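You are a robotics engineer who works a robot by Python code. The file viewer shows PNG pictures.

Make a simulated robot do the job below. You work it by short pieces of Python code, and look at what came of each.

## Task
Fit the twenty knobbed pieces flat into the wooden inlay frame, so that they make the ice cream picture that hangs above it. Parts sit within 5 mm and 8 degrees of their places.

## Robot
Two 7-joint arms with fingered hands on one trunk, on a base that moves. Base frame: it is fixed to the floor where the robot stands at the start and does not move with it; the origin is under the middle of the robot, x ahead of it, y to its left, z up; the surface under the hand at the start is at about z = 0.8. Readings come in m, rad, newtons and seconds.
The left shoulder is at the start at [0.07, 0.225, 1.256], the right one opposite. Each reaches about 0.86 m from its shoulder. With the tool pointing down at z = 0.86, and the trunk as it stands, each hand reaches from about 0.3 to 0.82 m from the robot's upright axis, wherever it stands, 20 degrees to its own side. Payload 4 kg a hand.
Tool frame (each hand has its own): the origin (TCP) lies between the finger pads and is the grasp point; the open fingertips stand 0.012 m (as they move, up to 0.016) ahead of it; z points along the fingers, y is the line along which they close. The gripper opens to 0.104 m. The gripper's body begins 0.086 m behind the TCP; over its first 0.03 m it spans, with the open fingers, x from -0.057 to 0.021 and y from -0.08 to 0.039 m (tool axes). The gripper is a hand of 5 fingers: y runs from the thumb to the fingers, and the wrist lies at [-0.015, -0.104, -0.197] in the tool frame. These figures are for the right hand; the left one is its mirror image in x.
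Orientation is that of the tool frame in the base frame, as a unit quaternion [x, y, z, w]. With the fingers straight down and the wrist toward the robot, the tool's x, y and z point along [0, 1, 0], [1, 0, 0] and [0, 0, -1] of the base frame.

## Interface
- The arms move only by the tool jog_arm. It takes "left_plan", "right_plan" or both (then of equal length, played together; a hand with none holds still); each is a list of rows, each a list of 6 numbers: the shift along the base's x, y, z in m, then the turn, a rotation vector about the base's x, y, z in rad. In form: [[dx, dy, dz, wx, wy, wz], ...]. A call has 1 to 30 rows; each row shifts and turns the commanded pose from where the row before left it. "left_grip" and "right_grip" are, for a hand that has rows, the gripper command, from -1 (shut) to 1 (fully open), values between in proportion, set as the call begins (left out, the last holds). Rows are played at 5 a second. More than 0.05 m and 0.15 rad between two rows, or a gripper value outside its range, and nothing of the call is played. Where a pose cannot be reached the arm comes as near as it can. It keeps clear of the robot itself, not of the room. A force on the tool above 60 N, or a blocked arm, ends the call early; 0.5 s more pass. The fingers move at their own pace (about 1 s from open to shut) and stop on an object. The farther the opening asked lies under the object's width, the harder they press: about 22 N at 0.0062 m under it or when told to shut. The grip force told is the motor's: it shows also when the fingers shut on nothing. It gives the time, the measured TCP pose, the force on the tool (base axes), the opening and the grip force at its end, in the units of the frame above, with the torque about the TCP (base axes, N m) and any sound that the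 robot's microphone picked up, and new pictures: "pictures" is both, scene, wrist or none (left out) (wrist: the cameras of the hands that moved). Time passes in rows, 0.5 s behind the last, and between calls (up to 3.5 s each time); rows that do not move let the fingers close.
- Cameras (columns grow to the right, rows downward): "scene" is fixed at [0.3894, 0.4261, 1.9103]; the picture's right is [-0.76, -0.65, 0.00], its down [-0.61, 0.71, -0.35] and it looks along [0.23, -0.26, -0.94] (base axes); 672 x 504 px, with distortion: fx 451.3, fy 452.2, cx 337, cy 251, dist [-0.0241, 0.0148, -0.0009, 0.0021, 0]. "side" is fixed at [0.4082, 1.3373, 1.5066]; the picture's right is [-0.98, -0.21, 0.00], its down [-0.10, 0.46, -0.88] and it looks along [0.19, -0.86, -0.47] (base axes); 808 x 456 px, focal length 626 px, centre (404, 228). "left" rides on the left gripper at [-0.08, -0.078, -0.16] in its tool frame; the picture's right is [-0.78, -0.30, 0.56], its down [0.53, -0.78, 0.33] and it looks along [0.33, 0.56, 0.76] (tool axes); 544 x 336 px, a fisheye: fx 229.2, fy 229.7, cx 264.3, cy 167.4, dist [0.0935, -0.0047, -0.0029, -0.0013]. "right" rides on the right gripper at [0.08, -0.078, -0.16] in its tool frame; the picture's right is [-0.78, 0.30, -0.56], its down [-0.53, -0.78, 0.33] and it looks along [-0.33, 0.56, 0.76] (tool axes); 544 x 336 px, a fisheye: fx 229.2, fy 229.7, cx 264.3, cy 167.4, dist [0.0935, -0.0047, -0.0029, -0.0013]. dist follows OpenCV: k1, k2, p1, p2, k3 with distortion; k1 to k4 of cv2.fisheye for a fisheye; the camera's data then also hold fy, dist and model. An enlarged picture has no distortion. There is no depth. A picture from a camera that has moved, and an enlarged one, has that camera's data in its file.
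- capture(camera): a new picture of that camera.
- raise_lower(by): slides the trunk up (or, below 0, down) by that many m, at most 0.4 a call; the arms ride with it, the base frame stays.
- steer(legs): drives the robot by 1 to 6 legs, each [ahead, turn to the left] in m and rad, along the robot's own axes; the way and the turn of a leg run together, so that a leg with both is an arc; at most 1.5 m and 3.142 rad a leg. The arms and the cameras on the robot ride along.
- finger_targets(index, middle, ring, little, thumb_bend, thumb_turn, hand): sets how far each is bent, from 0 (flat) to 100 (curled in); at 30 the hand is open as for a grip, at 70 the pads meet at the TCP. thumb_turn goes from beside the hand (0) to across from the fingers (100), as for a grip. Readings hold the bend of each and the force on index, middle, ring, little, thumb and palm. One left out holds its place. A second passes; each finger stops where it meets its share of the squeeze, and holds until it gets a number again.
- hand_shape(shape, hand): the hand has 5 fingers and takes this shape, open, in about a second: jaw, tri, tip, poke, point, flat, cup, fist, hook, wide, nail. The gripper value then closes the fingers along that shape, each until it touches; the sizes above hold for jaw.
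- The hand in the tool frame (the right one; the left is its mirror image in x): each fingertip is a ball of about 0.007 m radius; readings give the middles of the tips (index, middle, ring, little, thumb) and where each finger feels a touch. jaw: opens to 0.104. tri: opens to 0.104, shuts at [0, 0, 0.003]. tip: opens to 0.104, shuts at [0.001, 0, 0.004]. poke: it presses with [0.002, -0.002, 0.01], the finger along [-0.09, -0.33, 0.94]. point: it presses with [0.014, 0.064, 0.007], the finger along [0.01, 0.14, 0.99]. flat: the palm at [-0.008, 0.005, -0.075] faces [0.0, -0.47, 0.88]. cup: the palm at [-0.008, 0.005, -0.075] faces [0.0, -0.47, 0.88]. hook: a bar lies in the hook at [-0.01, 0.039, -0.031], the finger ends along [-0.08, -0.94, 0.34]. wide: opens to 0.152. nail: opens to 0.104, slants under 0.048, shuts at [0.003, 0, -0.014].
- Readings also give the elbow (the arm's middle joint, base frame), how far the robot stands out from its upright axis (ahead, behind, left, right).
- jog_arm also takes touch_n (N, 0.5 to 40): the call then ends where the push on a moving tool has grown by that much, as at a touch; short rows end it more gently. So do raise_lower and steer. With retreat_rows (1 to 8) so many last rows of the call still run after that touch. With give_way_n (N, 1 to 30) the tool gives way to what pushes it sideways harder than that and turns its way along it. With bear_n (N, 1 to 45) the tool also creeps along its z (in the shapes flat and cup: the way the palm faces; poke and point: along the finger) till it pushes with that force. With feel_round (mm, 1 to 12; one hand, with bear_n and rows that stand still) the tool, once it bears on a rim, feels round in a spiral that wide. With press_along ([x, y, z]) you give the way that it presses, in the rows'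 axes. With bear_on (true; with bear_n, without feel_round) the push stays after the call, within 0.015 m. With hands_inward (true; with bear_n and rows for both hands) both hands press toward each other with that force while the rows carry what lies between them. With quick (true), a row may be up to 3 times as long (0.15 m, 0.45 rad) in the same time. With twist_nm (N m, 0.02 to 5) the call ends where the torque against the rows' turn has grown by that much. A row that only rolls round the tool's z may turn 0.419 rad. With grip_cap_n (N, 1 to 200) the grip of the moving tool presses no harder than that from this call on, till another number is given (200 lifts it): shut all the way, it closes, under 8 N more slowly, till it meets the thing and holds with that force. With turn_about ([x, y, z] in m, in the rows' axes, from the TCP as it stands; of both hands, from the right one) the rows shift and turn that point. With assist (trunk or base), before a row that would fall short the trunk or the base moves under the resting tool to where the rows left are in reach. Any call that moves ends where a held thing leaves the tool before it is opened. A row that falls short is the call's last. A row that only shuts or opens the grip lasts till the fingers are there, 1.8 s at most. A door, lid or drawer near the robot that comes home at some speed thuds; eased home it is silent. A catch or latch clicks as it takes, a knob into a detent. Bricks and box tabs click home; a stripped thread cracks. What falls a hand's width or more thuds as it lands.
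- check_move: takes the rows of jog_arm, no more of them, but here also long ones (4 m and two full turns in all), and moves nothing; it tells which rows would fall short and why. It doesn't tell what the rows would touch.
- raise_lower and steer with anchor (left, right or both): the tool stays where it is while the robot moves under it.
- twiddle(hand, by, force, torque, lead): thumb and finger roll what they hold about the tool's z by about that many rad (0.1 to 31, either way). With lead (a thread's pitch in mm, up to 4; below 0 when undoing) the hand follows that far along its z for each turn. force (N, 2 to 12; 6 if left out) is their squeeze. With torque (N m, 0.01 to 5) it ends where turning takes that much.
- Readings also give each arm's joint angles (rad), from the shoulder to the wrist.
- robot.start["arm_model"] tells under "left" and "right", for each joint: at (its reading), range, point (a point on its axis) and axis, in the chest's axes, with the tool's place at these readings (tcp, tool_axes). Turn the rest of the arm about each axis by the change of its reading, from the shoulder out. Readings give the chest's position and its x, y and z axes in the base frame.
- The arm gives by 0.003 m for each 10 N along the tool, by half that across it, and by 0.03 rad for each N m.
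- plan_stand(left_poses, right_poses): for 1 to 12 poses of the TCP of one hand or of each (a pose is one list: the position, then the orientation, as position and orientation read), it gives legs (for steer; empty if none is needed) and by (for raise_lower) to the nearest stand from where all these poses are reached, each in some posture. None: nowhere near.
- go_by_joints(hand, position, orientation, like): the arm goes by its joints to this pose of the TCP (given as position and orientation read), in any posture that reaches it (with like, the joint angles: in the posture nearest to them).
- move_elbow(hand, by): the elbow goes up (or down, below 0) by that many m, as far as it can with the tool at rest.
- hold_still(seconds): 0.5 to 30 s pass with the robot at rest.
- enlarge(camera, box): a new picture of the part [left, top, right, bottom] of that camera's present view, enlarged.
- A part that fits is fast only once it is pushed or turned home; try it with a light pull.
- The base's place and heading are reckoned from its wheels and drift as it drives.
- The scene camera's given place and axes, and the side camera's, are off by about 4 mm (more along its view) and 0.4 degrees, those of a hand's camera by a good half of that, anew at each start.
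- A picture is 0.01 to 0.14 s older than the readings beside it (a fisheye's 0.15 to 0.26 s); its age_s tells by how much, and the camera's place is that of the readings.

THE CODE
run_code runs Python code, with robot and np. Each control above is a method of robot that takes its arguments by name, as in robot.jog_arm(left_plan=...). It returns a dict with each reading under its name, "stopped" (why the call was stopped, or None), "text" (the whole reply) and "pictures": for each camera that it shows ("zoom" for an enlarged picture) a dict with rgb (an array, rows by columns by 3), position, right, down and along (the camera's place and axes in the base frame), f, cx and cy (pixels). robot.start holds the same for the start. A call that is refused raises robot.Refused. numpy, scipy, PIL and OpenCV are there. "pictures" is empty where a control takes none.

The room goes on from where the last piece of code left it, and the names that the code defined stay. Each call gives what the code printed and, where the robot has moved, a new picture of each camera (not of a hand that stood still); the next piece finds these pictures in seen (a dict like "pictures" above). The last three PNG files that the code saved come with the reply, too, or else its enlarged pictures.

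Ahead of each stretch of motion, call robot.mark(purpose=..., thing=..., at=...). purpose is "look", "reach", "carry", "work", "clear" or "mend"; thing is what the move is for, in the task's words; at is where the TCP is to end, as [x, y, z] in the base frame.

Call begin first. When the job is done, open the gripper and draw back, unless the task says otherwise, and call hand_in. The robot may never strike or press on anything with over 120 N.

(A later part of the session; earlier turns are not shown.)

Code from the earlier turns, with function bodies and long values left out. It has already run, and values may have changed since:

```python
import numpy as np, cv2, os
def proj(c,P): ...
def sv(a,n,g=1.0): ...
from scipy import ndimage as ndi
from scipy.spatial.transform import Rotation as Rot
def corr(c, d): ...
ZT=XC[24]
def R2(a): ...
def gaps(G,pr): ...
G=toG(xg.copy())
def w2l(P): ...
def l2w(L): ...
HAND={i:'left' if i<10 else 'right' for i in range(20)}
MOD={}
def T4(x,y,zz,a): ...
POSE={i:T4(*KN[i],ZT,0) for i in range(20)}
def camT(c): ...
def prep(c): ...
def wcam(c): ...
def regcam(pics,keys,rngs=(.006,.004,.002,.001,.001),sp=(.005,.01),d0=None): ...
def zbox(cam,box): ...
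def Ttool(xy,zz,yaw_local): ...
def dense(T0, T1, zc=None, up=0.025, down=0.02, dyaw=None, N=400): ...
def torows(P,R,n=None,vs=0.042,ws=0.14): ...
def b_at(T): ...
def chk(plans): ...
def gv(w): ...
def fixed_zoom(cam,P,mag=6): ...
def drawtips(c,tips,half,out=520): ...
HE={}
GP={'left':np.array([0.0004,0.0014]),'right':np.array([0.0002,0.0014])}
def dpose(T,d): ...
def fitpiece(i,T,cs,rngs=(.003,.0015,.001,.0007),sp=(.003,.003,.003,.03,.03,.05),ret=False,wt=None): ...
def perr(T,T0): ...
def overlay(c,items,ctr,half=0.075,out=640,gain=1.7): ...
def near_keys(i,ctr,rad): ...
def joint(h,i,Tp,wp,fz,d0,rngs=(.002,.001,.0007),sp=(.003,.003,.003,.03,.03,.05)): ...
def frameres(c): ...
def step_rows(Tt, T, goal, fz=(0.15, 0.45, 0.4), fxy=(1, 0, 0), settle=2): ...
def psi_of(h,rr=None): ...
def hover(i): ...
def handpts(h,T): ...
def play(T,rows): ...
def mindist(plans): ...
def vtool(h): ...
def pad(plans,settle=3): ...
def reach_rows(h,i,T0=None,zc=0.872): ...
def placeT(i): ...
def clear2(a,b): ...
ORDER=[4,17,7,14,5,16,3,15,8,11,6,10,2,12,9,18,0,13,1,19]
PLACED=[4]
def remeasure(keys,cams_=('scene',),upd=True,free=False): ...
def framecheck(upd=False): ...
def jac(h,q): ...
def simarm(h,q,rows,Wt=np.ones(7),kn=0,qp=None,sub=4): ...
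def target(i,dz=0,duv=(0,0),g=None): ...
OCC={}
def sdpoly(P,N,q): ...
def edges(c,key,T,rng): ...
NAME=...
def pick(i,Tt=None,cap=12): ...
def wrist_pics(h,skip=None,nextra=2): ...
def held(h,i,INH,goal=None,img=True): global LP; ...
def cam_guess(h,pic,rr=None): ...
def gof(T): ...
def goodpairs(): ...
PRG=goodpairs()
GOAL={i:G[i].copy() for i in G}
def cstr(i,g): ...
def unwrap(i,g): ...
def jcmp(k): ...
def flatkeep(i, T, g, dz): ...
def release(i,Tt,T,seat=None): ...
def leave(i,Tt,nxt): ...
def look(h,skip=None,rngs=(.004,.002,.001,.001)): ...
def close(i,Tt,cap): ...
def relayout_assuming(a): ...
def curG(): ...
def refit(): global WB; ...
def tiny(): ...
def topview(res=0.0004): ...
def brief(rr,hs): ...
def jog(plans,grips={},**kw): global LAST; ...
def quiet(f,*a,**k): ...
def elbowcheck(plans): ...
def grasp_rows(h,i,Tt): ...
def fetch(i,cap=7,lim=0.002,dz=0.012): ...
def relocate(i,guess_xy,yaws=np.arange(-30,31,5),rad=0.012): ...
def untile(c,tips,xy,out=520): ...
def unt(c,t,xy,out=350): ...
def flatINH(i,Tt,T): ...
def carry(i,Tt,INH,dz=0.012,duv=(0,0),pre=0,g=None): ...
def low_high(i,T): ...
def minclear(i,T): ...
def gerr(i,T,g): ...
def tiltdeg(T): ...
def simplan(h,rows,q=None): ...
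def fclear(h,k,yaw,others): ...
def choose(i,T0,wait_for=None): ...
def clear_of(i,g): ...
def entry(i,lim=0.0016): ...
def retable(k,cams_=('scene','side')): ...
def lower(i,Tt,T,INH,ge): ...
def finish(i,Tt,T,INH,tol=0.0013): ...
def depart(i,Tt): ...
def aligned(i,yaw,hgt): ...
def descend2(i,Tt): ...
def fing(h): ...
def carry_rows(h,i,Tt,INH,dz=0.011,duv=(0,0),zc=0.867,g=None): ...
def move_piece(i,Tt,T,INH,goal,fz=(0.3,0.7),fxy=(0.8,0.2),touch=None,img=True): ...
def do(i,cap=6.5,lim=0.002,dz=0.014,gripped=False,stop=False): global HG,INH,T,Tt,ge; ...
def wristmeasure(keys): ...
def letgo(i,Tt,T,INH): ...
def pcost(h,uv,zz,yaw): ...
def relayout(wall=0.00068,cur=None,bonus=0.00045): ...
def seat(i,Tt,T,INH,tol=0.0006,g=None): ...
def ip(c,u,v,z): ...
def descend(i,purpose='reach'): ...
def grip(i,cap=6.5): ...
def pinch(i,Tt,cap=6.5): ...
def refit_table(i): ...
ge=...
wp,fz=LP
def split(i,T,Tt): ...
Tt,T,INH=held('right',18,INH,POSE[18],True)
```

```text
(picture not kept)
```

```python
HGS={'left':0.012,'right':0.012}
def pinch(i,Tt,cap=4.5):
    h=HAND[i]
    r=jog({h:np.zeros((7,6))},{h:-1},grip_cap_n=cap);fing(h);f=r[h+'_fingertips']
    assert min(r[h+'_finger forces'][k] for k in(0,4))>0.55*cap and f[0][1]-f[4][1]>0.0195,'weak grip'
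    Tt,T,INH=quiet(held,h,i,np.linalg.inv(Tt)@POSE[i],POSE[i],False);print('  gripped:',perr(T,POSE[i]),np.round(INH[:3,3]*1e3,1))
    assert abs(INH[0,3]-GP[h][0])<0.0015,'knob far off the pinch line'
    return Tt,T,INH
do(0,cap=4.8,lim=0.0022)
```

```text
tightest planned gaps [(0.89, (9, 1)), (0.9, (19, 1)), (0.91, (19, 9))]
  goal-nominal [0.97 0.43] 0.74 {15: 1.44, 11: 0.95, 6: 0.34, 18: 1.45} entry offset [-0.16 -0.57] -0.07 {15: 1.98, 11: 0.79, 6: 0.93, 18: 1.27}
L t 308.6 stop None [0.194 0.351] z 0.8213 yaw -0.1 F [0.33, -0.19, 0.06] w 0.0205 gf 0.1 [0.0, 0.0, 0.1] elb [-0.21  0.39] 1.09
  knob in tool [ 1.07  0.15 12.49]
L t 309.5 stop None [0.194 0.353] z 0.8199 yaw -0.1 F [-0.29, -0.11, -0.06] w 0.0205 gf 0.0 [0.1, 0.1, 0.0] elb [-0.21  0.39] 1.09
  knob in tool [-0.23  1.03 12.05]
L t 311.7 stop None [0.194 0.353] z 0.8199 yaw -0.1 F [0.08, -0.23, 0.22] w 0.0066 gf 4.9 [5.3, 0.0, 5.5] elb [-0.21  0.39] 1.09
  tips [-1.9 11.4  3.9] [ -0.1 -10.5   2.7] 66.0 68.0
  gripped: d(uv,z) [ 0.92 -0.3   0.55] mm tilt(u,v) [0.79 0.17] yaw 2.07 deg [-0.5  1.8 11.5]
  sim elbow end [-0.25  0.37] 1.03 min v 0.366 margin 0.77
15 rows, gap to other hand 0.23 every row is in reach

L t 314.8 stop None [0.014 0.056] z 0.8430 yaw -22.3 F [0.08, 0.16, -0.43] w 0.0077 gf 5.0 [5.3, 0.0, 5.5] elb [-0.25  0.37] 1.03
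  fit left:93/94(0.05) left:5/5(0.17) side:88/89(0.07) static 1738(0.07) sd [0.07 0.08 0.1 ] [0.27 0.26 0.19]
  vision-reading [ 0.29  0.97 -0.09] in hand [-0.5  1.6 11. ] slip [-0.05 -0.22 -0.55] [-0.65  0.35  0.79]
  PIECE 0 vs goal: d(uv,z) [-0.19  1.69 15.5 ] mm tilt(u,v) [-0.44 -0.01] yaw -0.99 deg
      wrist only d(uv,z) [ 0.22  1.88 14.69] mm tilt(u,v) [-0.61 -0.31] yaw -0.92 deg
      fixed only d(uv,z) [ 0.35  0.23 14.64] mm tilt(u,v) [-0.59  0.08] yaw -1.18 deg
  tips [-1.9 11.4  3.9] [ -0.1 -10.5   2.7] 66.0 68.0
  moved; off d(uv,z) [ 0.69  0.19 -0.64] mm tilt(u,v) [-0.84 -0.01] yaw -0.07 deg | slip 0.4 deg {15: 1.37, 11: 0.34, 6: 0.44, 18: 1.95} h 7.1..7.9 F [0.12, 0.13, -0.05]
  moved; off d(uv,z) [ 0.36 -0.22 -0.34] mm tilt(u,v) [-0.03  0.04] yaw -0.57 deg | slip 1.0 deg {15: 1.62, 11: 0.17, 6: 0.59, 18: 1.75} h 0.1..0.2 F [0.11, 0.03, 0.78]
  moved; off d(uv,z) [-0.22  0.12 -0.1 ] mm tilt(u,v) [-0.01  0.09] yaw 0.31 deg | slip 0.1 deg {15: 1.53, 11: 1.08, 6: 0.32, 18: 1.34} h 0.1..0.2 F [0.05, 0.2, 0.47]
L t 320.4 stop None [0.016 0.055] z 0.8261 yaw -20.4 F [-0.2, 0.1, 0.35] w 0.0229 gf 0.1 [0.0, 0.0, 0.6] elb [-0.26  0.36] 1.02
  after release d(uv,z) [-0.68  0.02 -0.01] mm tilt(u,v) [0.19 0.07] yaw 0.20 deg {15: 1.91, 11: 1.51, 6: 0.35, 18: 0.82}
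  next 1 pick -10 place -13 elbow v 0.267 margin 0.59 finger room 0.012 cost 0.8
  sim elbow end [-0.19  0.35] 1.09 min v 0.351 margin 0.85
12 rows, gap 0.23 every row is in reach

L t 323.0 stop None [0.207 0.241] z 0.8467 yaw -9.9 F [0.04, -0.02, -0.1] w 0.0218 gf 0.1 [0.0, 0.0, 0.0] elb [-0.19  0.35] 1.09
laid 0 d(uv,z) [ 0.97 -0.11  0.  ] mm tilt(u,v) [ 0. -0.] yaw 0.53 deg scene:161/161(0.02) sd [0.05 0.06 0.01][0.01 0.01 0.16]
laid 15 d(uv,z) [ 1.12  0.55 -0.  ] mm tilt(u,v) [ 0. -0.] yaw 0.14 deg scene:87/87(0.02) sd [0.07 0.08 0.01][0.01 0.01 0.14]
laid 11 d(uv,z) [ 1.47  1.23 -0.  ] mm tilt(u,v) [ 0. -0.] yaw -0.53 deg scene:108/108(0.06) sd [0.07 0.1  0.01][0.01 0.01 0.14]
laid 6 d(uv,z) [ 0.3  -0.12 -0.  ] mm tilt(u,v) [0. 0.] yaw -0.01 deg scene:156/156(0.04) sd [0.06 0.06 0.01][0.01 0.01 0.12]
laid 18 d(uv,z) [0.57 0.18 0.  ] mm tilt(u,v) [0. 0.] yaw -0.18 deg scene:60/60(0.03) sd [0.08 0.12 0.01][0.01 0.01 0.29]
at 323 s; pictures: scene, left, side, a.png
```

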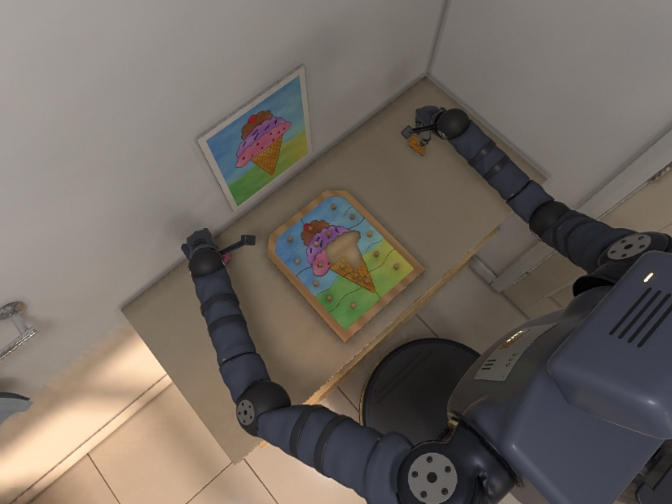

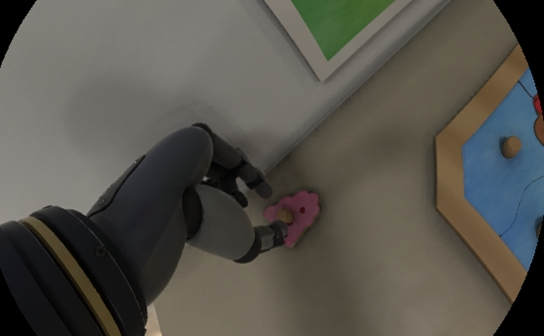

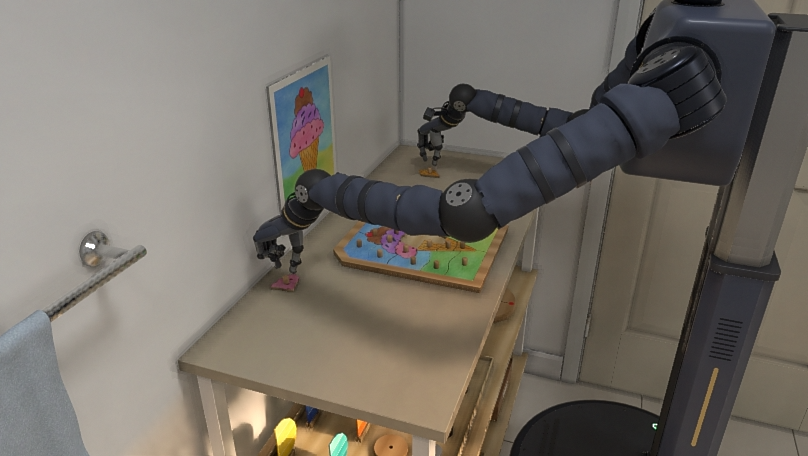

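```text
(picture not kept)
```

```python
do(13,cap=4.4,lim=0.0022)
```

```text
tightest planned gaps [(0.69, (19, 0)), (0.75, (19, 9)), (0.82, (19, 1))]
  goal-nominal [-0.13 -0.04] -0.77 {14: 1.14, 2: 0.9, 12: 0.9, 18: 0.74} entry offset [ 0.89 -0.22] 0.26 {14: 1.19, 2: 1.72, 12: 1.14, 18: 1.13}
R t 324.3 stop None [ 0.108 -0.396] z 0.8203 yaw -30.0 F [0.19, 0.08, 0.19] w 0.0226 gf 0.1 [0.1, 0.1, 0.0] elb [-0.3  -0.36] 0.99
  knob in tool [-1.03  0.06 12.06]
R t 325.2 stop None [ 0.108 -0.396] z 0.8217 yaw -30.0 F [-0.12, -0.29, 0.11] w 0.0226 gf 0.1 [0.1, 0.0, 0.1] elb [-0.3  -0.36] 0.99
  knob in tool [ 0.12  0.07 12.1 ]
R t 327.4 stop None [ 0.108 -0.396] z 0.8217 yaw -30.0 F [0.17, 0.02, -0.01] w 0.0064 gf 4.3 [4.7, 0.0, 4.8] elb [-0.3  -0.36] 0.99
  tips [ 0.9 10.8  4.5] [  0.3 -12.4   3. ] 66.0 68.0
Traceback (most recent call last):
  File "code58", line 15, in quiet
    with contextlib.redirect_stdout(io.StringIO()): return f(*a,**k)
                                                           ~^^^^^^^^
  File "code45", line 22, in held
    d,cw,n,md=regcam(pics,[k for k in POSE if k!=i],rngs=(.003,.0015,.001),d0=cam_guess(h,pics[0]),sp=(.002,.004))
              ~~~~~~^^^^^^^^^^^^^^^^^^^^^^^^^^^^^^^^^^^^^^^^^^^^^^^^^^^^^^^^^^^^^^^^^^^^^^^^^^^^^^^^^^^^^^^^^^^^^^
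  File "code23", line 20, in regcam
    s=least_squares(f,d,x_scale=.001,max_nfev=12);d=s.x
  File "code23", line 19, in <lambda>
    f=lambda x:np.r_[np.concatenate([rob(eres(corr(b,x),e,POSE[e['key']])/e['sig']/sc_) for b,e in E])*0.4,x[:3]/sp[0],x[3:]/sp[1]]
                     ~~~~~~~~~~~~~~^^^^^^^^^^^^^^^^^^^^^^^^^^^^^^^^^^^^^^^^^^^^^^^^^^^^^^^^^^^^^^^^^^^
ValueError: need at least one array to concatenate
at 327 s; pictures: scene, right, side, 1208_zoom.png, 1210_zoom.png, 1212_zoom.png
```

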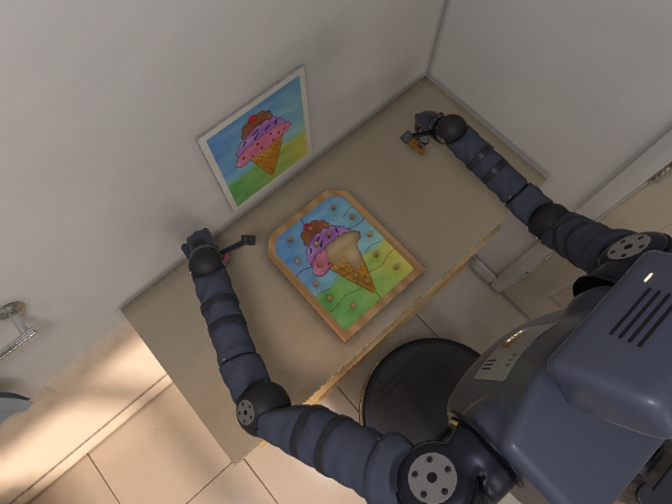

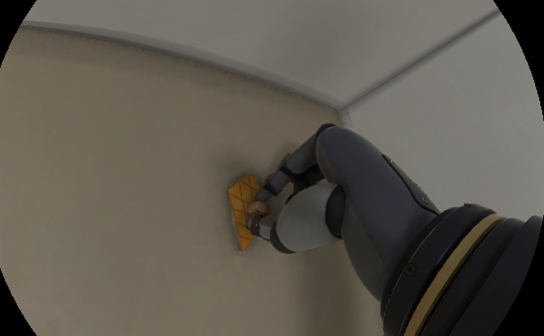

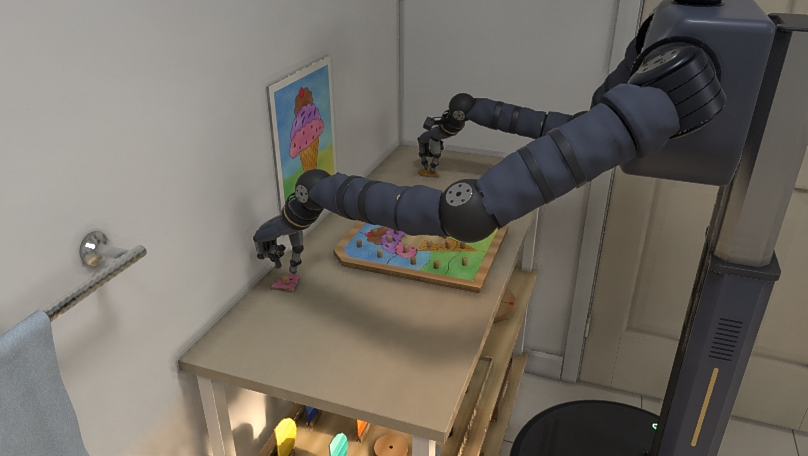

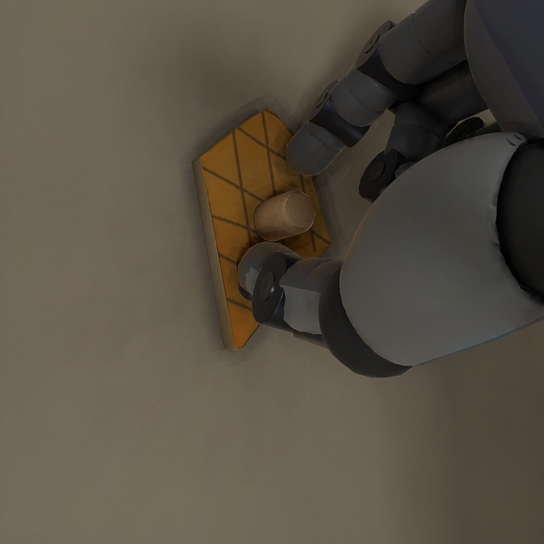

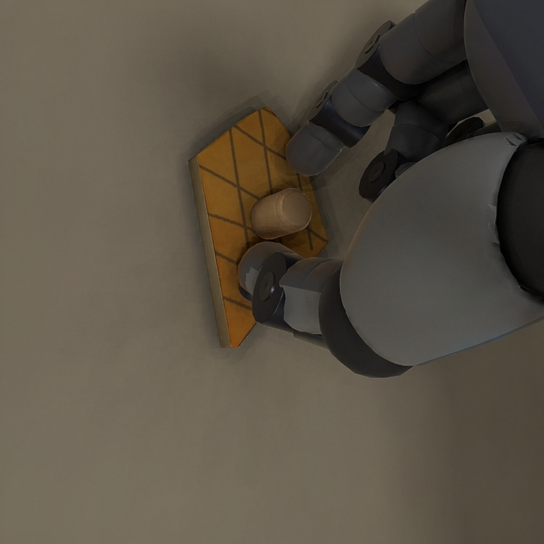

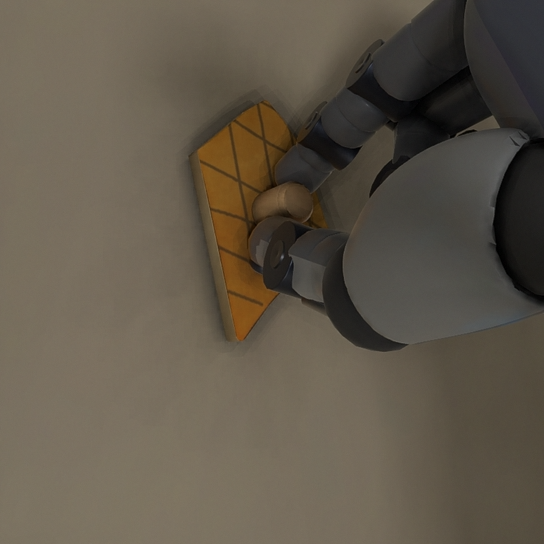

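```python
def inhand(h,i,I0):
    OCC.clear();p=prep(wrist_pics(h,i,0)[0]);c=corr(wcam(p),cam_guess(h,p));Tt=camT(c)@HE[h]
    T,info=fitpiece(i,Tt@I0,[c],rngs=(.004,.003,.0015,.001,.0007),sp=(.003,.003,.0004,.015,.015,.05))
    I=np.linalg.inv(Tt)@T;print('  in hand',np.round(I[:3,3]*1e3,1),perr(T,POSE[i]),info)
    sv(overlay(c,[(i,T,(255,0,0))],T[:3,3],0.05,500),'a.png')
    return Tt,T,I
Tv=vtool('right');I0=np.linalg.inv(Tv)@POSE[13];print(np.round(I0[:3,3]*1e3,1));I0[:3,3]=[0.0001,0.0006,0.0119]
Tt,T,INH=inhand('right',13,I0)
```

```text
[ 1.2 -2.  13.3]
  in hand [ 0.5  2.1 11.9] d(uv,z) [ 3.16 -2.66  1.39] mm tilt(u,v) [ 0.3  -0.41] yaw 1.62 deg right:101/101(0.05) sd [0.09 0.21 0.33][0.35 0.54 0.33]
at 327 s; pictures: a.png
```

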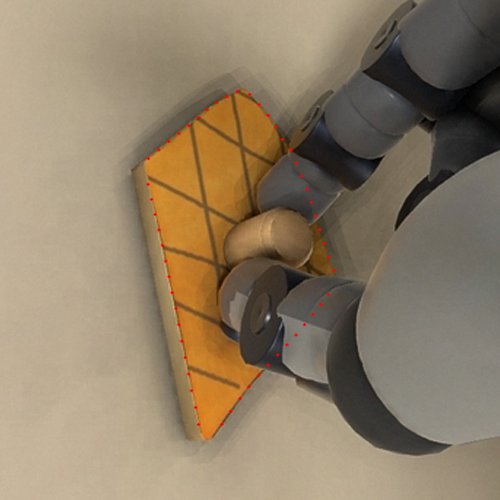

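```python
robot.mark(purpose='carry',thing=NAME[13],at=b_at(target(13,g=ge)@np.linalg.inv(INH)))
r=jog({'right':[[0,0,0.004,0,0,0],[0,0,0.007,0,0,0],[0]*6,[0]*6,[0]*6]});fing('right')
I1=INH;Tt,T,INH=inhand('right',13,INH);print(np.round(np.degrees(Rot.from_matrix(INH[:3,:3]@I1[:3,:3].T).as_rotvec()),2))
```

```text
R t 328.5 stop None [ 0.108 -0.396] z 0.8312 yaw -30.0 F [-0.24, 0.36, -0.17] w 0.0064 gf 4.5 [4.8, 0.0, 4.7] elb [-0.3  -0.36] 0.99
  tips [ 0.9 10.8  4.5] [  0.3 -12.4   3. ] 66.0 68.0
  in hand [ 0.4  1.9 12.1] d(uv,z) [ 3.35 -2.91 10.77] mm tilt(u,v) [ 0.78 -0.41] yaw 1.49 deg right:101/101(0.05) sd [0.09 0.21 0.33][0.35 0.55 0.33]
[ 0.42 -0.23  0.12]
at 329 s; pictures: scene, right, side, a.png
```

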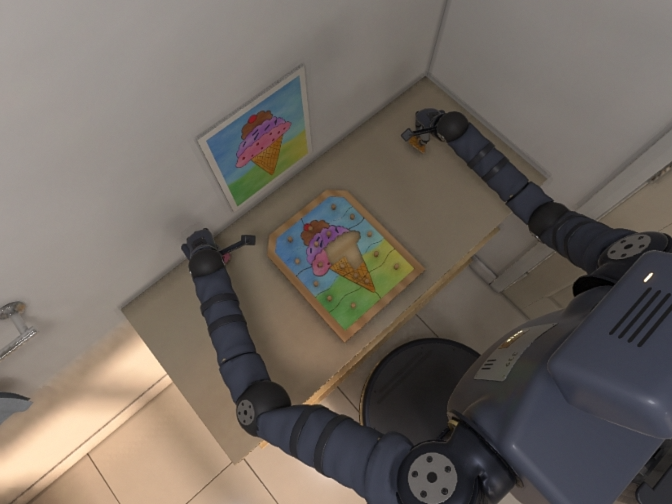

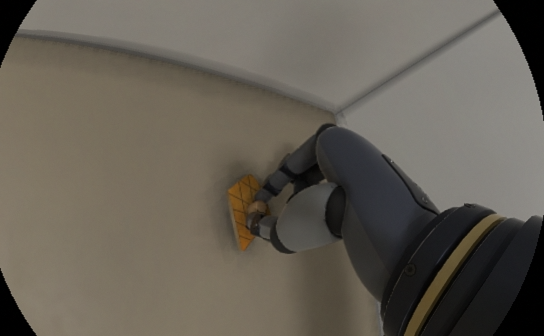

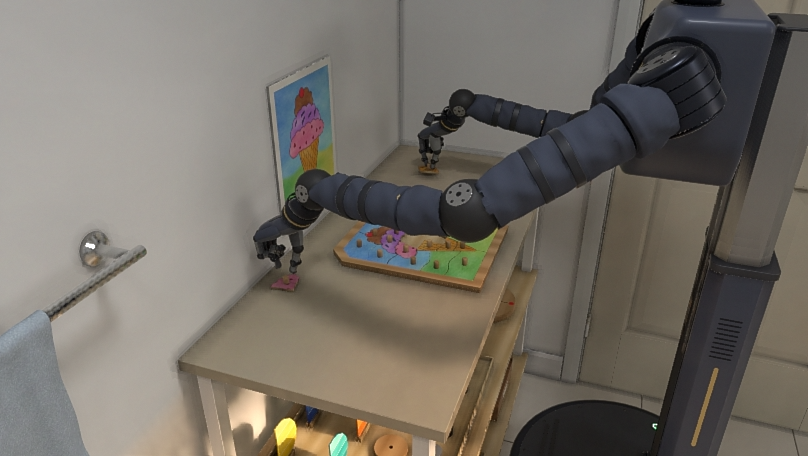

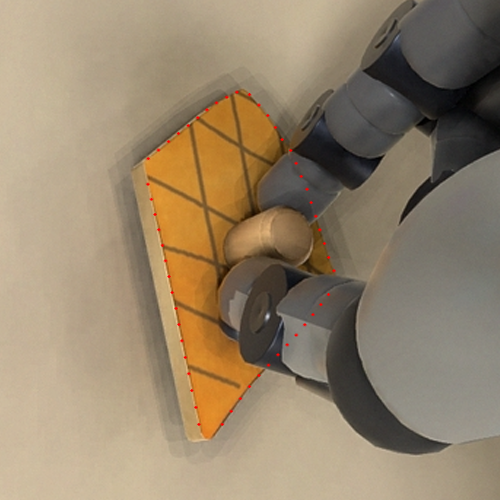

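```python
do(13,gripped=True)
```

```text
sim elbow end [-0.21 -0.28] 1.03 min v -0.399 margin 0.40
25 rows, gap to other hand 0.16 every row is in reach

R t 333.6 stop None [-0.02  -0.027] z 0.8428 yaw 122.3 F [0.32, -0.25, 0.12] w 0.0064 gf 4.7 [4.6, 0.0, 4.6] elb [-0.21 -0.28] 1.03
  fit right:77/77(0.04) right:31/31(0.04) scene:43/43(0.08) side:11/11(0.08) static 1644(0.09) sd [0.07 0.1  0.26] [0.4  0.84 0.35]
  vision-reading [ 0.31 -1.73 -0.25] in hand [ 0.7  1.9 11.5] slip [ 0.29 -0.03 -0.56] [ 0.42 -1.13  0.33]
  PIECE 13 vs goal: d(uv,z) [-0.2  -1.87 14.62] mm tilt(u,v) [-0.99 -0.18] yaw -0.22 deg
      wrist only d(uv,z) [-0.17 -1.89 14.65] mm tilt(u,v) [-1.2 -0.1] yaw -0.38 deg
      fixed only d(uv,z) [-0.24 -1.87 14.36] mm tilt(u,v) [-0.78 -0.64] yaw -0.04 deg
  tips [ 0.9 10.8  4.5] [  0.3 -12.4   3. ] 66.0 68.0
  moved; off d(uv,z) [-0.19 -0.32  0.12] mm tilt(u,v) [-0.06  0.04] yaw 0.33 deg | slip 0.3 deg {14: 0.75, 2: 1.43, 12: 0.92, 18: 1.54} h 8.2..8.3 F [-0.03, 0.3, -0.32]
  moved; off d(uv,z) [ 0.46 -0.41 -0.11] mm tilt(u,v) [-0.06  0.29] yaw -0.04 deg | slip 0.4 deg {14: 0.78, 2: 2.0, 12: 0.82, 18: 1.59} h 0.3..0.6 F [0.2, -0.27, -0.38]
  moved; off d(uv,z) [-0.74 -0.48 -0.31] mm tilt(u,v) [ 0.08 -0.62] yaw 0.11 deg | slip 1.4 deg {14: 0.38, 2: 0.2, 12: 0.24, 18: 1.27} h -0.5..0.1 F [0.06, -0.38, 0.14]
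  moved; off d(uv,z) [ 0.45  0.47 -0.36] mm tilt(u,v) [1.22 0.52] yaw 0.21 deg | slip 1.7 deg {14: 1.44, 2: 1.16, 12: 1.35, 18: 0.57} h -0.6..0.5 F [-0.12, 0.13, 0.2]
R t 340.6 stop None [-0.02  -0.024] z 0.8287 yaw 122.1 F [0.07, 0.02, -0.12] w 0.0197 gf 0.0 [0.0, 0.0, 0.2] elb [-0.21 -0.27] 1.03
  after release d(uv,z) [ 0.11  0.22 -0.4 ] mm tilt(u,v) [ 1.32 -0.5 ] yaw -1.23 deg {14: 1.58, 2: 1.02, 12: 0.55, 18: 0.12}
  next 19 pick -29 place -26 elbow v -0.484 margin 0.25 finger room 0.010 cost 2.0
  sim elbow end [-0.55 -0.42] 1.01 min v -0.477 margin 0.52
24 rows, gap 0.16 every row is in reach

R t 345.6 stop None [-0.144 -0.512] z 0.8460 yaw -30.2 F [0.56, -0.13, -0.67] w 0.0197 gf 0.2 [0.0, 0.0, 0.0] elb [-0.55 -0.42] 1.01
laid 13 d(uv,z) [-0.05 -0.02 -0.  ] mm tilt(u,v) [-0.  0.] yaw -2.63 deg scene:67/67(0.05) sd [0.07 0.14 0.01][0.01 0.01 0.24]
laid 14 d(uv,z) [ 0.18 -0.25 -0.  ] mm tilt(u,v) [ 0. -0.] yaw -0.21 deg scene:127/132(0.05) sd [0.06 0.06 0.01][0.01 0.01 0.13]
laid 2 d(uv,z) [-0.08  0.59 -0.  ] mm tilt(u,v) [0. 0.] yaw -0.32 deg scene:81/81(0.04) sd [0.11 0.11 0.01][0.01 0.01 0.34]
laid 12 d(uv,z) [-0.05 -0.48 -0.  ] mm tilt(u,v) [0. 0.] yaw 0.11 deg scene:194/195(0.04) sd [0.05 0.05 0.01][0.01 0.01 0.09]
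laid 18 d(uv,z) [ 0.6   0.36 -0.  ] mm tilt(u,v) [0. 0.] yaw -0.06 deg scene:51/51(0.03) sd [0.08 0.16 0.01][0.01 0.01 0.27]
at 346 s; pictures: scene, right, side, a.png
```

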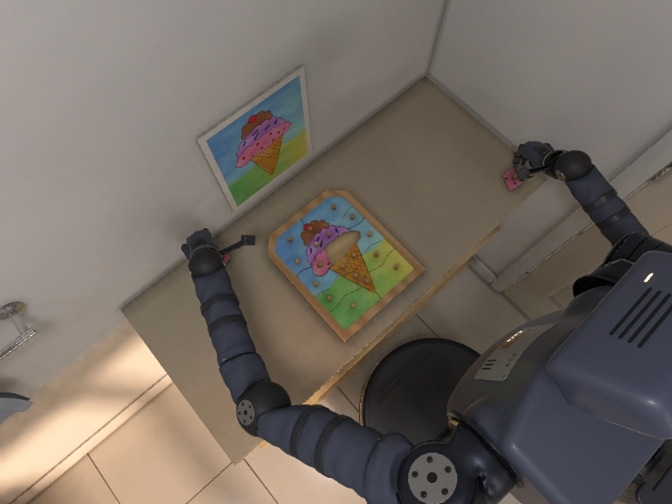

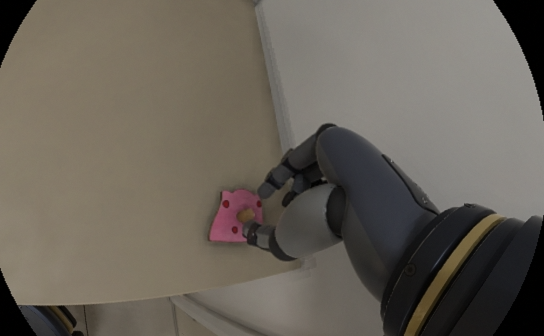

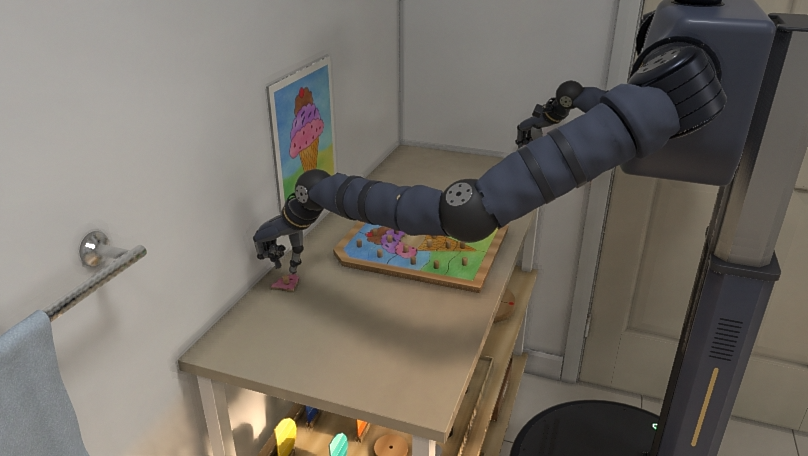

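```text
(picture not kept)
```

```python
remeasure([13,18,0,9,15,8,3,12,16,11,10][:11])
relayout()
for k in(1,19): print(k,np.round((GOAL[k]-G[k])[:2]*1e3,2),np.degrees((GOAL[k]-G[k])[2]).round(2),cstr(k,GOAL[k]))
g=curG();g.update({k:GOAL[k] for k in(1,19)})
pr=[p for p in PRG if p[0] in(1,19) or p[1] in(1,19)]
print([(p[:2],round(float(x.min())*1e3,2)) for x,p in zip(gaps(g,pr),pr)])
sv(topview(),'a.png',1.5)
```

```text
laid 13 d(uv,z) [-0.03 -0.13 -0.  ] mm tilt(u,v) [-0.  0.] yaw -2.75 deg scene:63/64(0.06) sd [0.07 0.13 0.01][0.01 0.01 0.27]
laid 18 d(uv,z) [ 0.57  0.23 -0.  ] mm tilt(u,v) [0. 0.] yaw -0.11 deg scene:44/44(0.03) sd [0.12 0.29 0.01][0.01 0.01 0.33]
laid 0 d(uv,z) [ 0.97 -0.1   0.  ] mm tilt(u,v) [ 0. -0.] yaw 0.51 deg scene:158/158(0.02) sd [0.05 0.06 0.01][0.01 0.01 0.16]
laid 9 d(uv,z) [ 1.1   1.18 -0.  ] mm tilt(u,v) [-0. -0.] yaw 0.50 deg scene:127/127(0.06) sd [0.06 0.08 0.01][0.01 0.01 0.16]
laid 15 d(uv,z) [ 1.13  0.55 -0.  ] mm tilt(u,v) [ 0. -0.] yaw 0.14 deg scene:92/92(0.02) sd [0.07 0.08 0.01][0.01 0.01 0.13]
laid 8 d(uv,z) [ 1.39  0.67 -0.  ] mm tilt(u,v) [-0.  0.] yaw -0.15 deg scene:38/38(0.05) sd [0.09 0.25 0.01][0.01 0.01 0.27]
laid 3 d(uv,z) [0.43 0.32 0.  ] mm tilt(u,v) [-0. -0.] yaw 0.15 deg scene:129/129(0.03) sd [0.05 0.1  0.01][0.01 0.01 0.1 ]
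laid 12 d(uv,z) [-0.05 -0.48 -0.  ] mm tilt(u,v) [0. 0.] yaw 0.11 deg scene:188/189(0.04) sd [0.05 0.05 0.01][0.01 0.01 0.1 ]
laid 16 d(uv,z) [ 0.62 -0.21  0.  ] mm tilt(u,v) [-0.  0.] yaw 0.03 deg scene:188/188(0.03) sd [0.05 0.06 0.01][0.01 0.01 0.07]
laid 11 d(uv,z) [ 1.5   1.14 -0.  ] mm tilt(u,v) [ 0. -0.] yaw -0.56 deg scene:105/105(0.04) sd [0.07 0.1  0.01][0.01 0.01 0.15]
laid 10 d(uv,z) [ 0.58 -0.02 -0.  ] mm tilt(u,v) [0. 0.] yaw -0.78 deg scene:107/109(0.08) sd [0.07 0.08 0.01][0.01 0.01 0.15]
  tightest planned gaps [(0.68, (19, 9)), (0.82, (19, 0)), (1.04, (19, 18))]
1 [-0.09 -0.59] -0.09 {12: 0.77, 9: 0.61, 13: 1.27}
19 [ 0.67 -0.14] 0.07 {11: 1.86, 9: 0.61, 18: 1.06, 0: 0.85, 13: 1.39}
[((9, 1), 0.63), ((12, 1), 0.74), ((13, 1), 1.07), ((19, 0), 0.82), ((19, 1), 1.06), ((19, 9), 0.68), ((19, 13), 1.39), ((19, 18), 1.04)]
at 346 s; pictures: a.png
```

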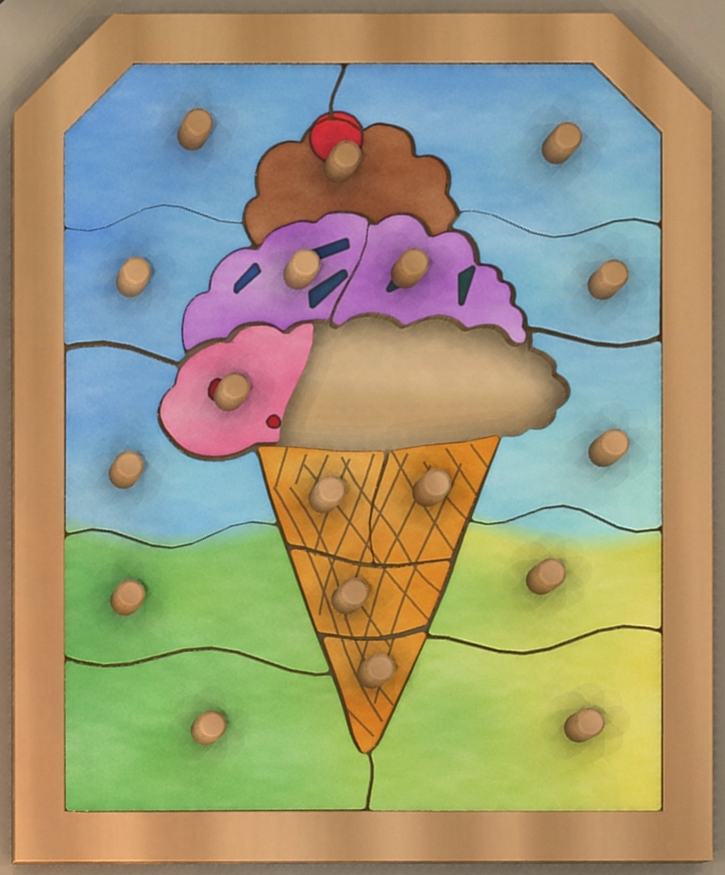

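```python
_depart=depart
PARK={'left':([0.12,0.31],0.93,-15),'right':([-0.02,-0.27],0.94,0)}
def park(h,Tt,thing):
    uv,z,yw=PARK[h];T1=Ttool(l2w(uv),z,np.radians(yw));Tu=Tt.copy();Tu[2,3]+=0.04
    up=np.array([[0,0,0.014,0,0,0],[0,0,0.026,0,0,0]]);rows=torows(*dense(Tu,T1))
    pl={h:np.vstack([up,rows])};ok=elbowcheck(pl);t_=chk(pl);print(len(pl[h]),'rows, gap',mindist(pl).min(),t_[:22])
    assert ok and t_.startswith('every row'),t_
    robot.mark(purpose='clear',thing=thing,at=b_at(T1))
    jog({h:up});jog({h:rows},{h:1})
def depart(i,Tt):
    if ORDER.index(i)+2<len(ORDER): return _depart(i,Tt)
    if i not in PLACED: PLACED.append(i)
    park(HAND[i],Tt,NAME[i])
    remeasure([i]+[k for k,v in clear_of(i,curG()[i]).items() if k>=0 and v.min()<0.003])
def pinch(i,Tt,cap=4.5):
    h=HAND[i];I0=np.linalg.inv(Tt)@POSE[i]
    r=jog({h:np.zeros((7,6))},{h:-1},grip_cap_n=cap);fing(h);f=r[h+'_fingertips']
    assert min(r[h+'_finger forces'][k] for k in(0,4))>0.55*cap and f[0][1]-f[4][1]>0.0195,'weak grip'
    try: Tt,T,INH=quiet(held,h,i,I0,POSE[i],False);print('  gripped:',perr(T,POSE[i]),np.round(INH[:3,3]*1e3,1))
    except ValueError: Tt,T,INH=inhand(h,i,I0)
    assert abs(INH[0,3]-GP[h][0])<0.0015,'knob far off the pinch line'
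    return Tt,T,INH
do(1,cap=4.6,lim=0.0025)
```

```text
tightest planned gaps [(0.68, (19, 9)), (0.82, (19, 0)), (1.04, (19, 18))]
  goal-nominal [-0.09 -0.59] -0.09 {12: 0.77, 9: 0.61, 13: 1.27} entry offset [0.31 1.68] 0.07 {12: 1.24, 9: 1.77, 13: 1.68}
L t 346.9 stop None [0.208 0.242] z 0.8199 yaw -9.9 F [-0.16, -0.03, 0.12] w 0.022 gf 0.0 [0.0, 0.1, 0.0] elb [-0.19  0.34] 1.09
  knob in tool [ 0.2   0.78 11.57]
L t 349.1 stop None [0.208 0.242] z 0.8203 yaw -9.9 F [-0.2, 0.23, 0.32] w 0.0046 gf 4.4 [5.8, 0.1, 5.8] elb [-0.19  0.34] 1.09
  tips [-0.8  9.4  4.6] [  0.  -12.1   3. ] 66.0 67.0
  gripped: d(uv,z) [0.18 0.06 0.06] mm tilt(u,v) [ 0.55 -0.28] yaw -1.29 deg [ 0.4  0.4 11.8]
  sim elbow end [-0.22  0.26] 1.02 min v 0.264 margin 0.58
15 rows, gap to other hand 0.25 every row is in reach

L t 350.6 stop stopped in row 6 (left hand): the held thing left the tool; the commanded pose is now the measured one [0.168 0.184] z 0.8673 yaw -10.4 F [1.1, 0.2, -0.4] w 0.0001 gf 5.0 [0.1, 0.1, 0.0] elb [-0.21  0.36] 1.08
['stopped in row 6 (left hand): the held thing left the tool; the commanded pose is now the measured one']
HALT:
at 351 s; pictures: scene, left, side, 1287_zoom.png, 1288_zoom.png, 1289_zoom.png
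```

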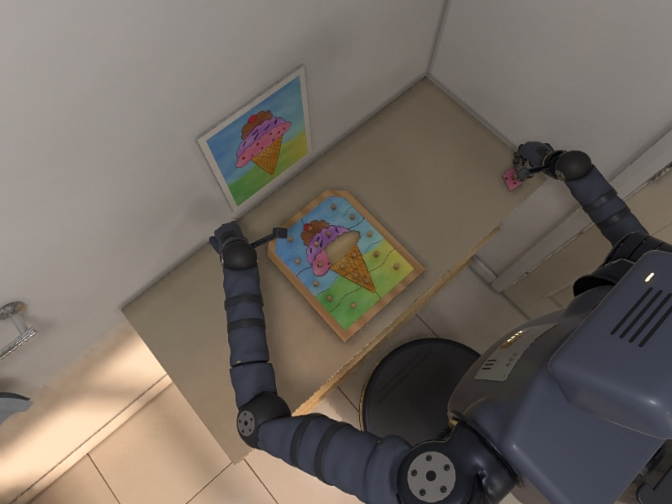

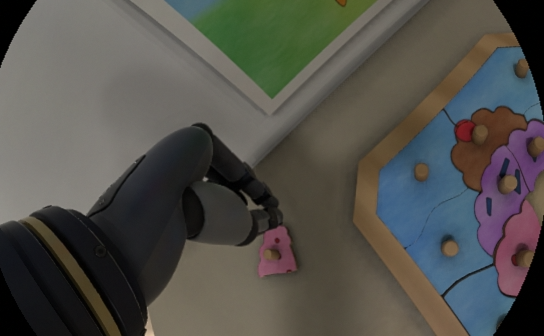

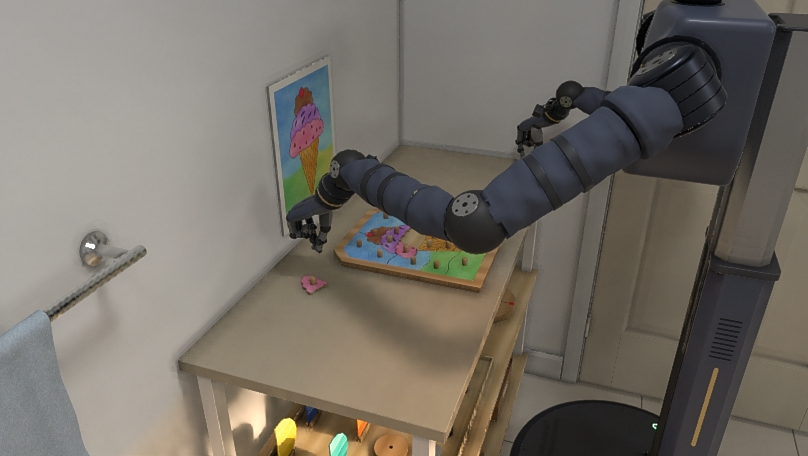

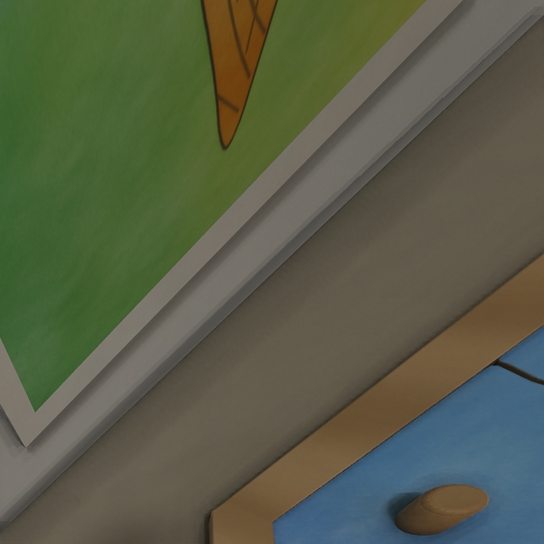

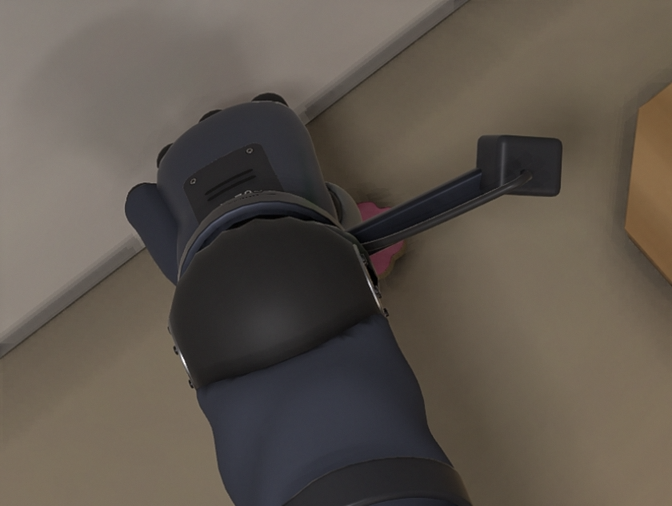

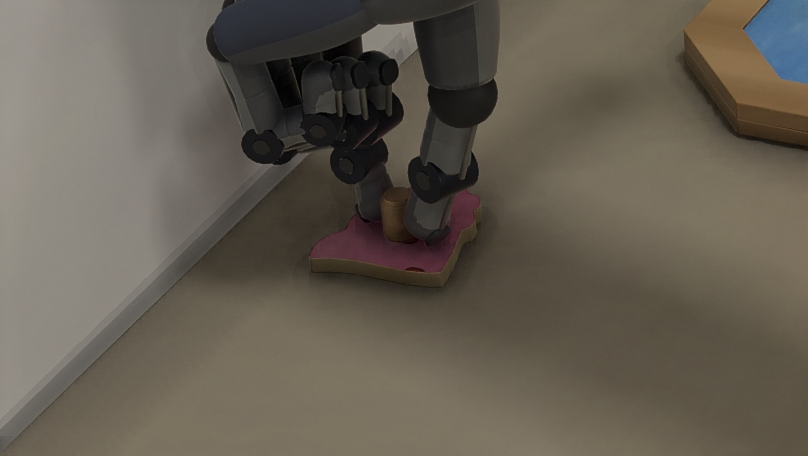

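```python
h='left';OCC.clear()
pics=wrist_pics(h,1)
d,cw,n,md=regcam(pics,[k for k in POSE if k!=1],rngs=(.004,.002,.001,.001),d0=cam_guess(h,pics[0]),sp=(.003,.005));print(n,md)
cz_=prep(corr(wcam(prep(zbox(h,[235,205,325,295]))),d))
sv(cz_['rgb'],'b.png',1.7)
K=ip(cz_,(273-235)*544/90,(255-205)*544/90,ZT+0.010);print(w2l(K))
cs=[cz_,prep(fixed_zoom('side',np.r_[K[:2],ZT]))]
p,nn,cl=MOD[1];p=p[::3];nn=nn[::3];best=[]
for a in np.radians(np.arange(0,360,4)):
    q=p@R2(a).T;m=nn@R2(a).T
    for dx in np.arange(-.004,.0041,.001):
        for dy in np.arange(-.004,.0041,.001):
            f=lambda o:ndi.map_coordinates(cz_['s_'+cl],proj(cz_,np.c_[q+K[:2]+[dx,dy]+m*o,np.full(len(q),ZT)])[:,::-1].T,order=0,mode='nearest')
            best.append((np.mean(f(-.0012)-f(.0012)),dx,dy,a))
best.sort(reverse=True);print(best[:3]);_,dx,dy,a=best[0]
T1_,info=fitpiece(1,T4(K[0]+dx,K[1]+dy,ZT,a),cs,rngs=(.003,.0015,.001,.0007),sp=(.004,.004,1e-5,1e-4,1e-4,.08));print(info,gof(T1_),perr(T1_,POSE[1]),np.degrees(G[1][2]))
sv(np.hstack([overlay(c,[(1,T1_,(255,0,0))],T1_[:3,3],0.05,500) for c in cs]),'a.png')
```

```text
1330 6.322168773137572e-05
[0.14834117 0.22581482]
[(np.float32(20.263214), np.float64(0.004), np.float64(0.001), np.float64(1.0471975511965976)), (np.float32(18.794525), np.float64(0.004), np.float64(0.0), np.float64(0.9773843811168246)), (np.float32(17.70555), np.float64(0.004), np.float64(0.0), np.float64(1.0471975511965976))]
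left:84/92(0.05) side:98/98(0.09) sd [0.04 0.05 0.01][0.01 0.01 0.13] [0.15432388 0.2265096  1.19204669] d(uv,z) [-52.29 -15.49  -0.  ] mm tilt(u,v) [ 0. -0.] yaw 60.73 deg 3.715864419463596
at 353 s; pictures: b.png, a.png
```

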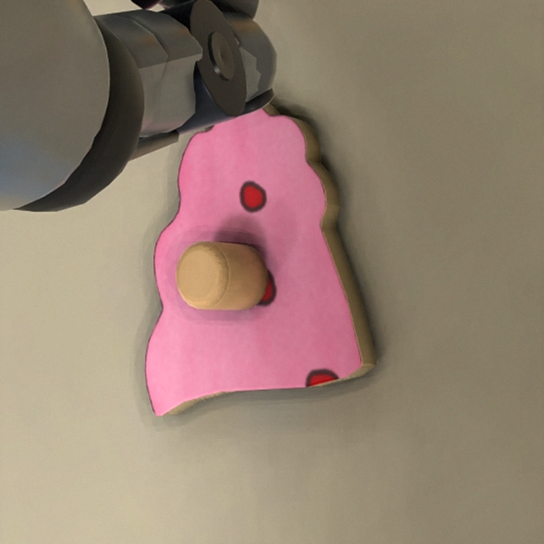

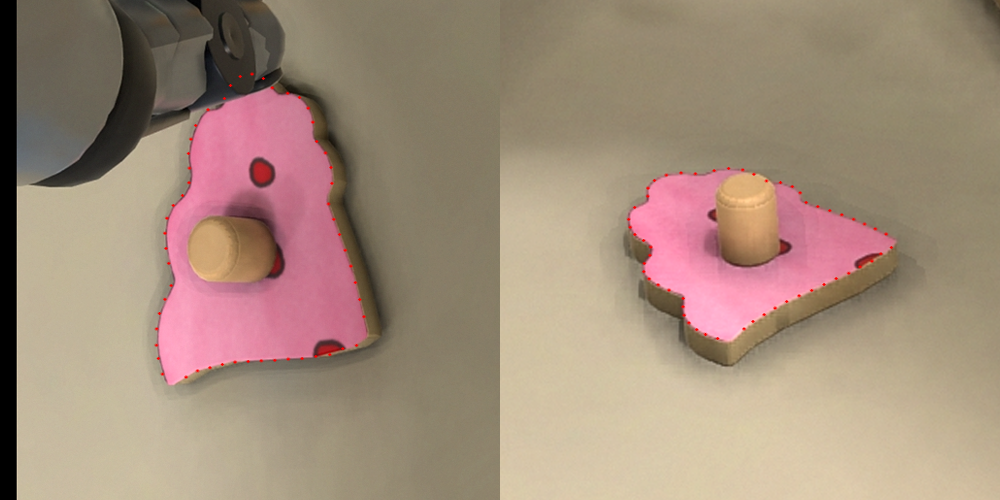

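```python
POSE[1]=T1_;PURP='mend'
Tt=vtool('left');choose(1,Tt)
rows=torows(*dense(Tt,hover(1)));pl=pad({'left':rows},3);t_=chk(pl);ok=elbowcheck(pl);print(len(pl['left']),ok,t_[:22])
assert ok and t_.startswith('every row')
robot.mark(purpose='mend',thing=NAME[1],at=b_at(hover(1)))
jog(pl,{'left':gv(0.022)})
def pinch(i,Tt,cap=3.0):
    h=HAND[i];I0=np.linalg.inv(Tt)@POSE[i]
    r=jog({h:np.zeros((8,6))},{h:-1},grip_cap_n=cap);fing(h);f=r[h+'_fingertips']
    assert min(r[h+'_finger forces'][k] for k in(0,4))>0.5*cap and f[0][1]-f[4][1]>0.0195,'weak grip'
    try: Tt,T,INH=quiet(held,h,i,I0,POSE[i],False);print('  gripped:',perr(T,POSE[i]),np.round(INH[:3,3]*1e3,1))
    except ValueError: Tt,T,INH=inhand(h,i,I0)
    assert abs(INH[0,3]-GP[h][0])<0.0015,'knob far off the pinch line'
    return Tt,T,INH
try:
    relayout();ge=entry(1,0.0025);HG=HGS['left']=0.0123
    Tt,T,INH=grip(1,3.0)
    robot.mark(purpose='carry',thing=NAME[1],at=b_at(target(1,g=ge)@np.linalg.inv(INH)))
    r=jog({'left':[[0,0,0.004,0,0,0],[0,0,0.007,0,0,0],[0]*6,[0]*6,[0]*6]});fing('left')
    Tt,T,INH=held('left',1,INH,POSE[1])
except AssertionError as e: print('HALT',e)
```

```text
next 1 pick 0 place -64 elbow v 0.299 margin 0.69 finger room 0.020 cost 0.6
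  sim elbow end [-0.23  0.38] 1.07 min v 0.376 margin 0.95
5 True every row is in reach

L t 354.0 stop None [0.154 0.226] z 0.8463 yaw -0.1 F [-0.33, 0.26, -0.08] w 0.0216 gf 0.0 [0.0, 0.0, 0.1] elb [-0.23  0.38] 1.07
  tightest planned gaps [(0.68, (19, 9)), (0.82, (19, 0)), (1.04, (19, 18))]
  goal-nominal [-0.09 -0.59] -0.09 {12: 0.77, 9: 0.61, 13: 1.27} entry offset [0.31 1.68] 0.07 {12: 1.24, 9: 1.77, 13: 1.68}
L t 355.3 stop None [0.155 0.226] z 0.8202 yaw -0.1 F [0.23, -0.32, 0.22] w 0.0216 gf 0.0 [0.0, 0.0, 0.1] elb [-0.23  0.37] 1.06
  knob in tool [ 0.49  0.17 11.82]
L t 357.5 stop None [0.155 0.226] z 0.8202 yaw -0.1 F [-0.12, -0.1, 0.01] w 0.0091 gf 2.5 [2.7, 0.0, 2.7] elb [-0.22  0.37] 1.06
  tips [-0.5 10.3  4.1] [  0.  -13.    3.4] 67.0 66.0
  gripped: d(uv,z) [-0.26  0.53  0.72] mm tilt(u,v) [0.03 0.25] yaw 0.45 deg [ 0.8  0.1 11.6]
L t 358.6 stop None [0.155 0.228] z 0.8314 yaw 0.0 F [0.12, -0.17, -0.26] w 0.0091 gf 2.8 [2.7, 0.0, 2.8] elb [-0.23  0.38] 1.07
  tips [-0.5 10.3  4.1] [  0.  -13.    3.4] 67.0 66.0
  fit left:97/97(0.03) side:91/91(0.04) static 482(0.08) sd [0.08 0.15 0.12] [0.18 0.2  0.15]
  vision-reading [-0.96 -1.77  0.72] in hand [ 0.9  0.2 11.8] slip [0.11 0.1  0.25] [ 0.07  0.01 -0.01]
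  PIECE 1 vs goal: d(uv,z) [-0.11  0.37 11.93] mm tilt(u,v) [0.16 0.23] yaw 0.43 deg
      wrist only d(uv,z) [-0.17  0.35 11.95] mm tilt(u,v) [-0.1   0.43] yaw 0.38 deg
      fixed only d(uv,z) [ 0.36 -0.45 11.33] mm tilt(u,v) [0.22 0.31] yaw 0.38 deg
at 359 s; pictures: scene, left, side, a.png
```

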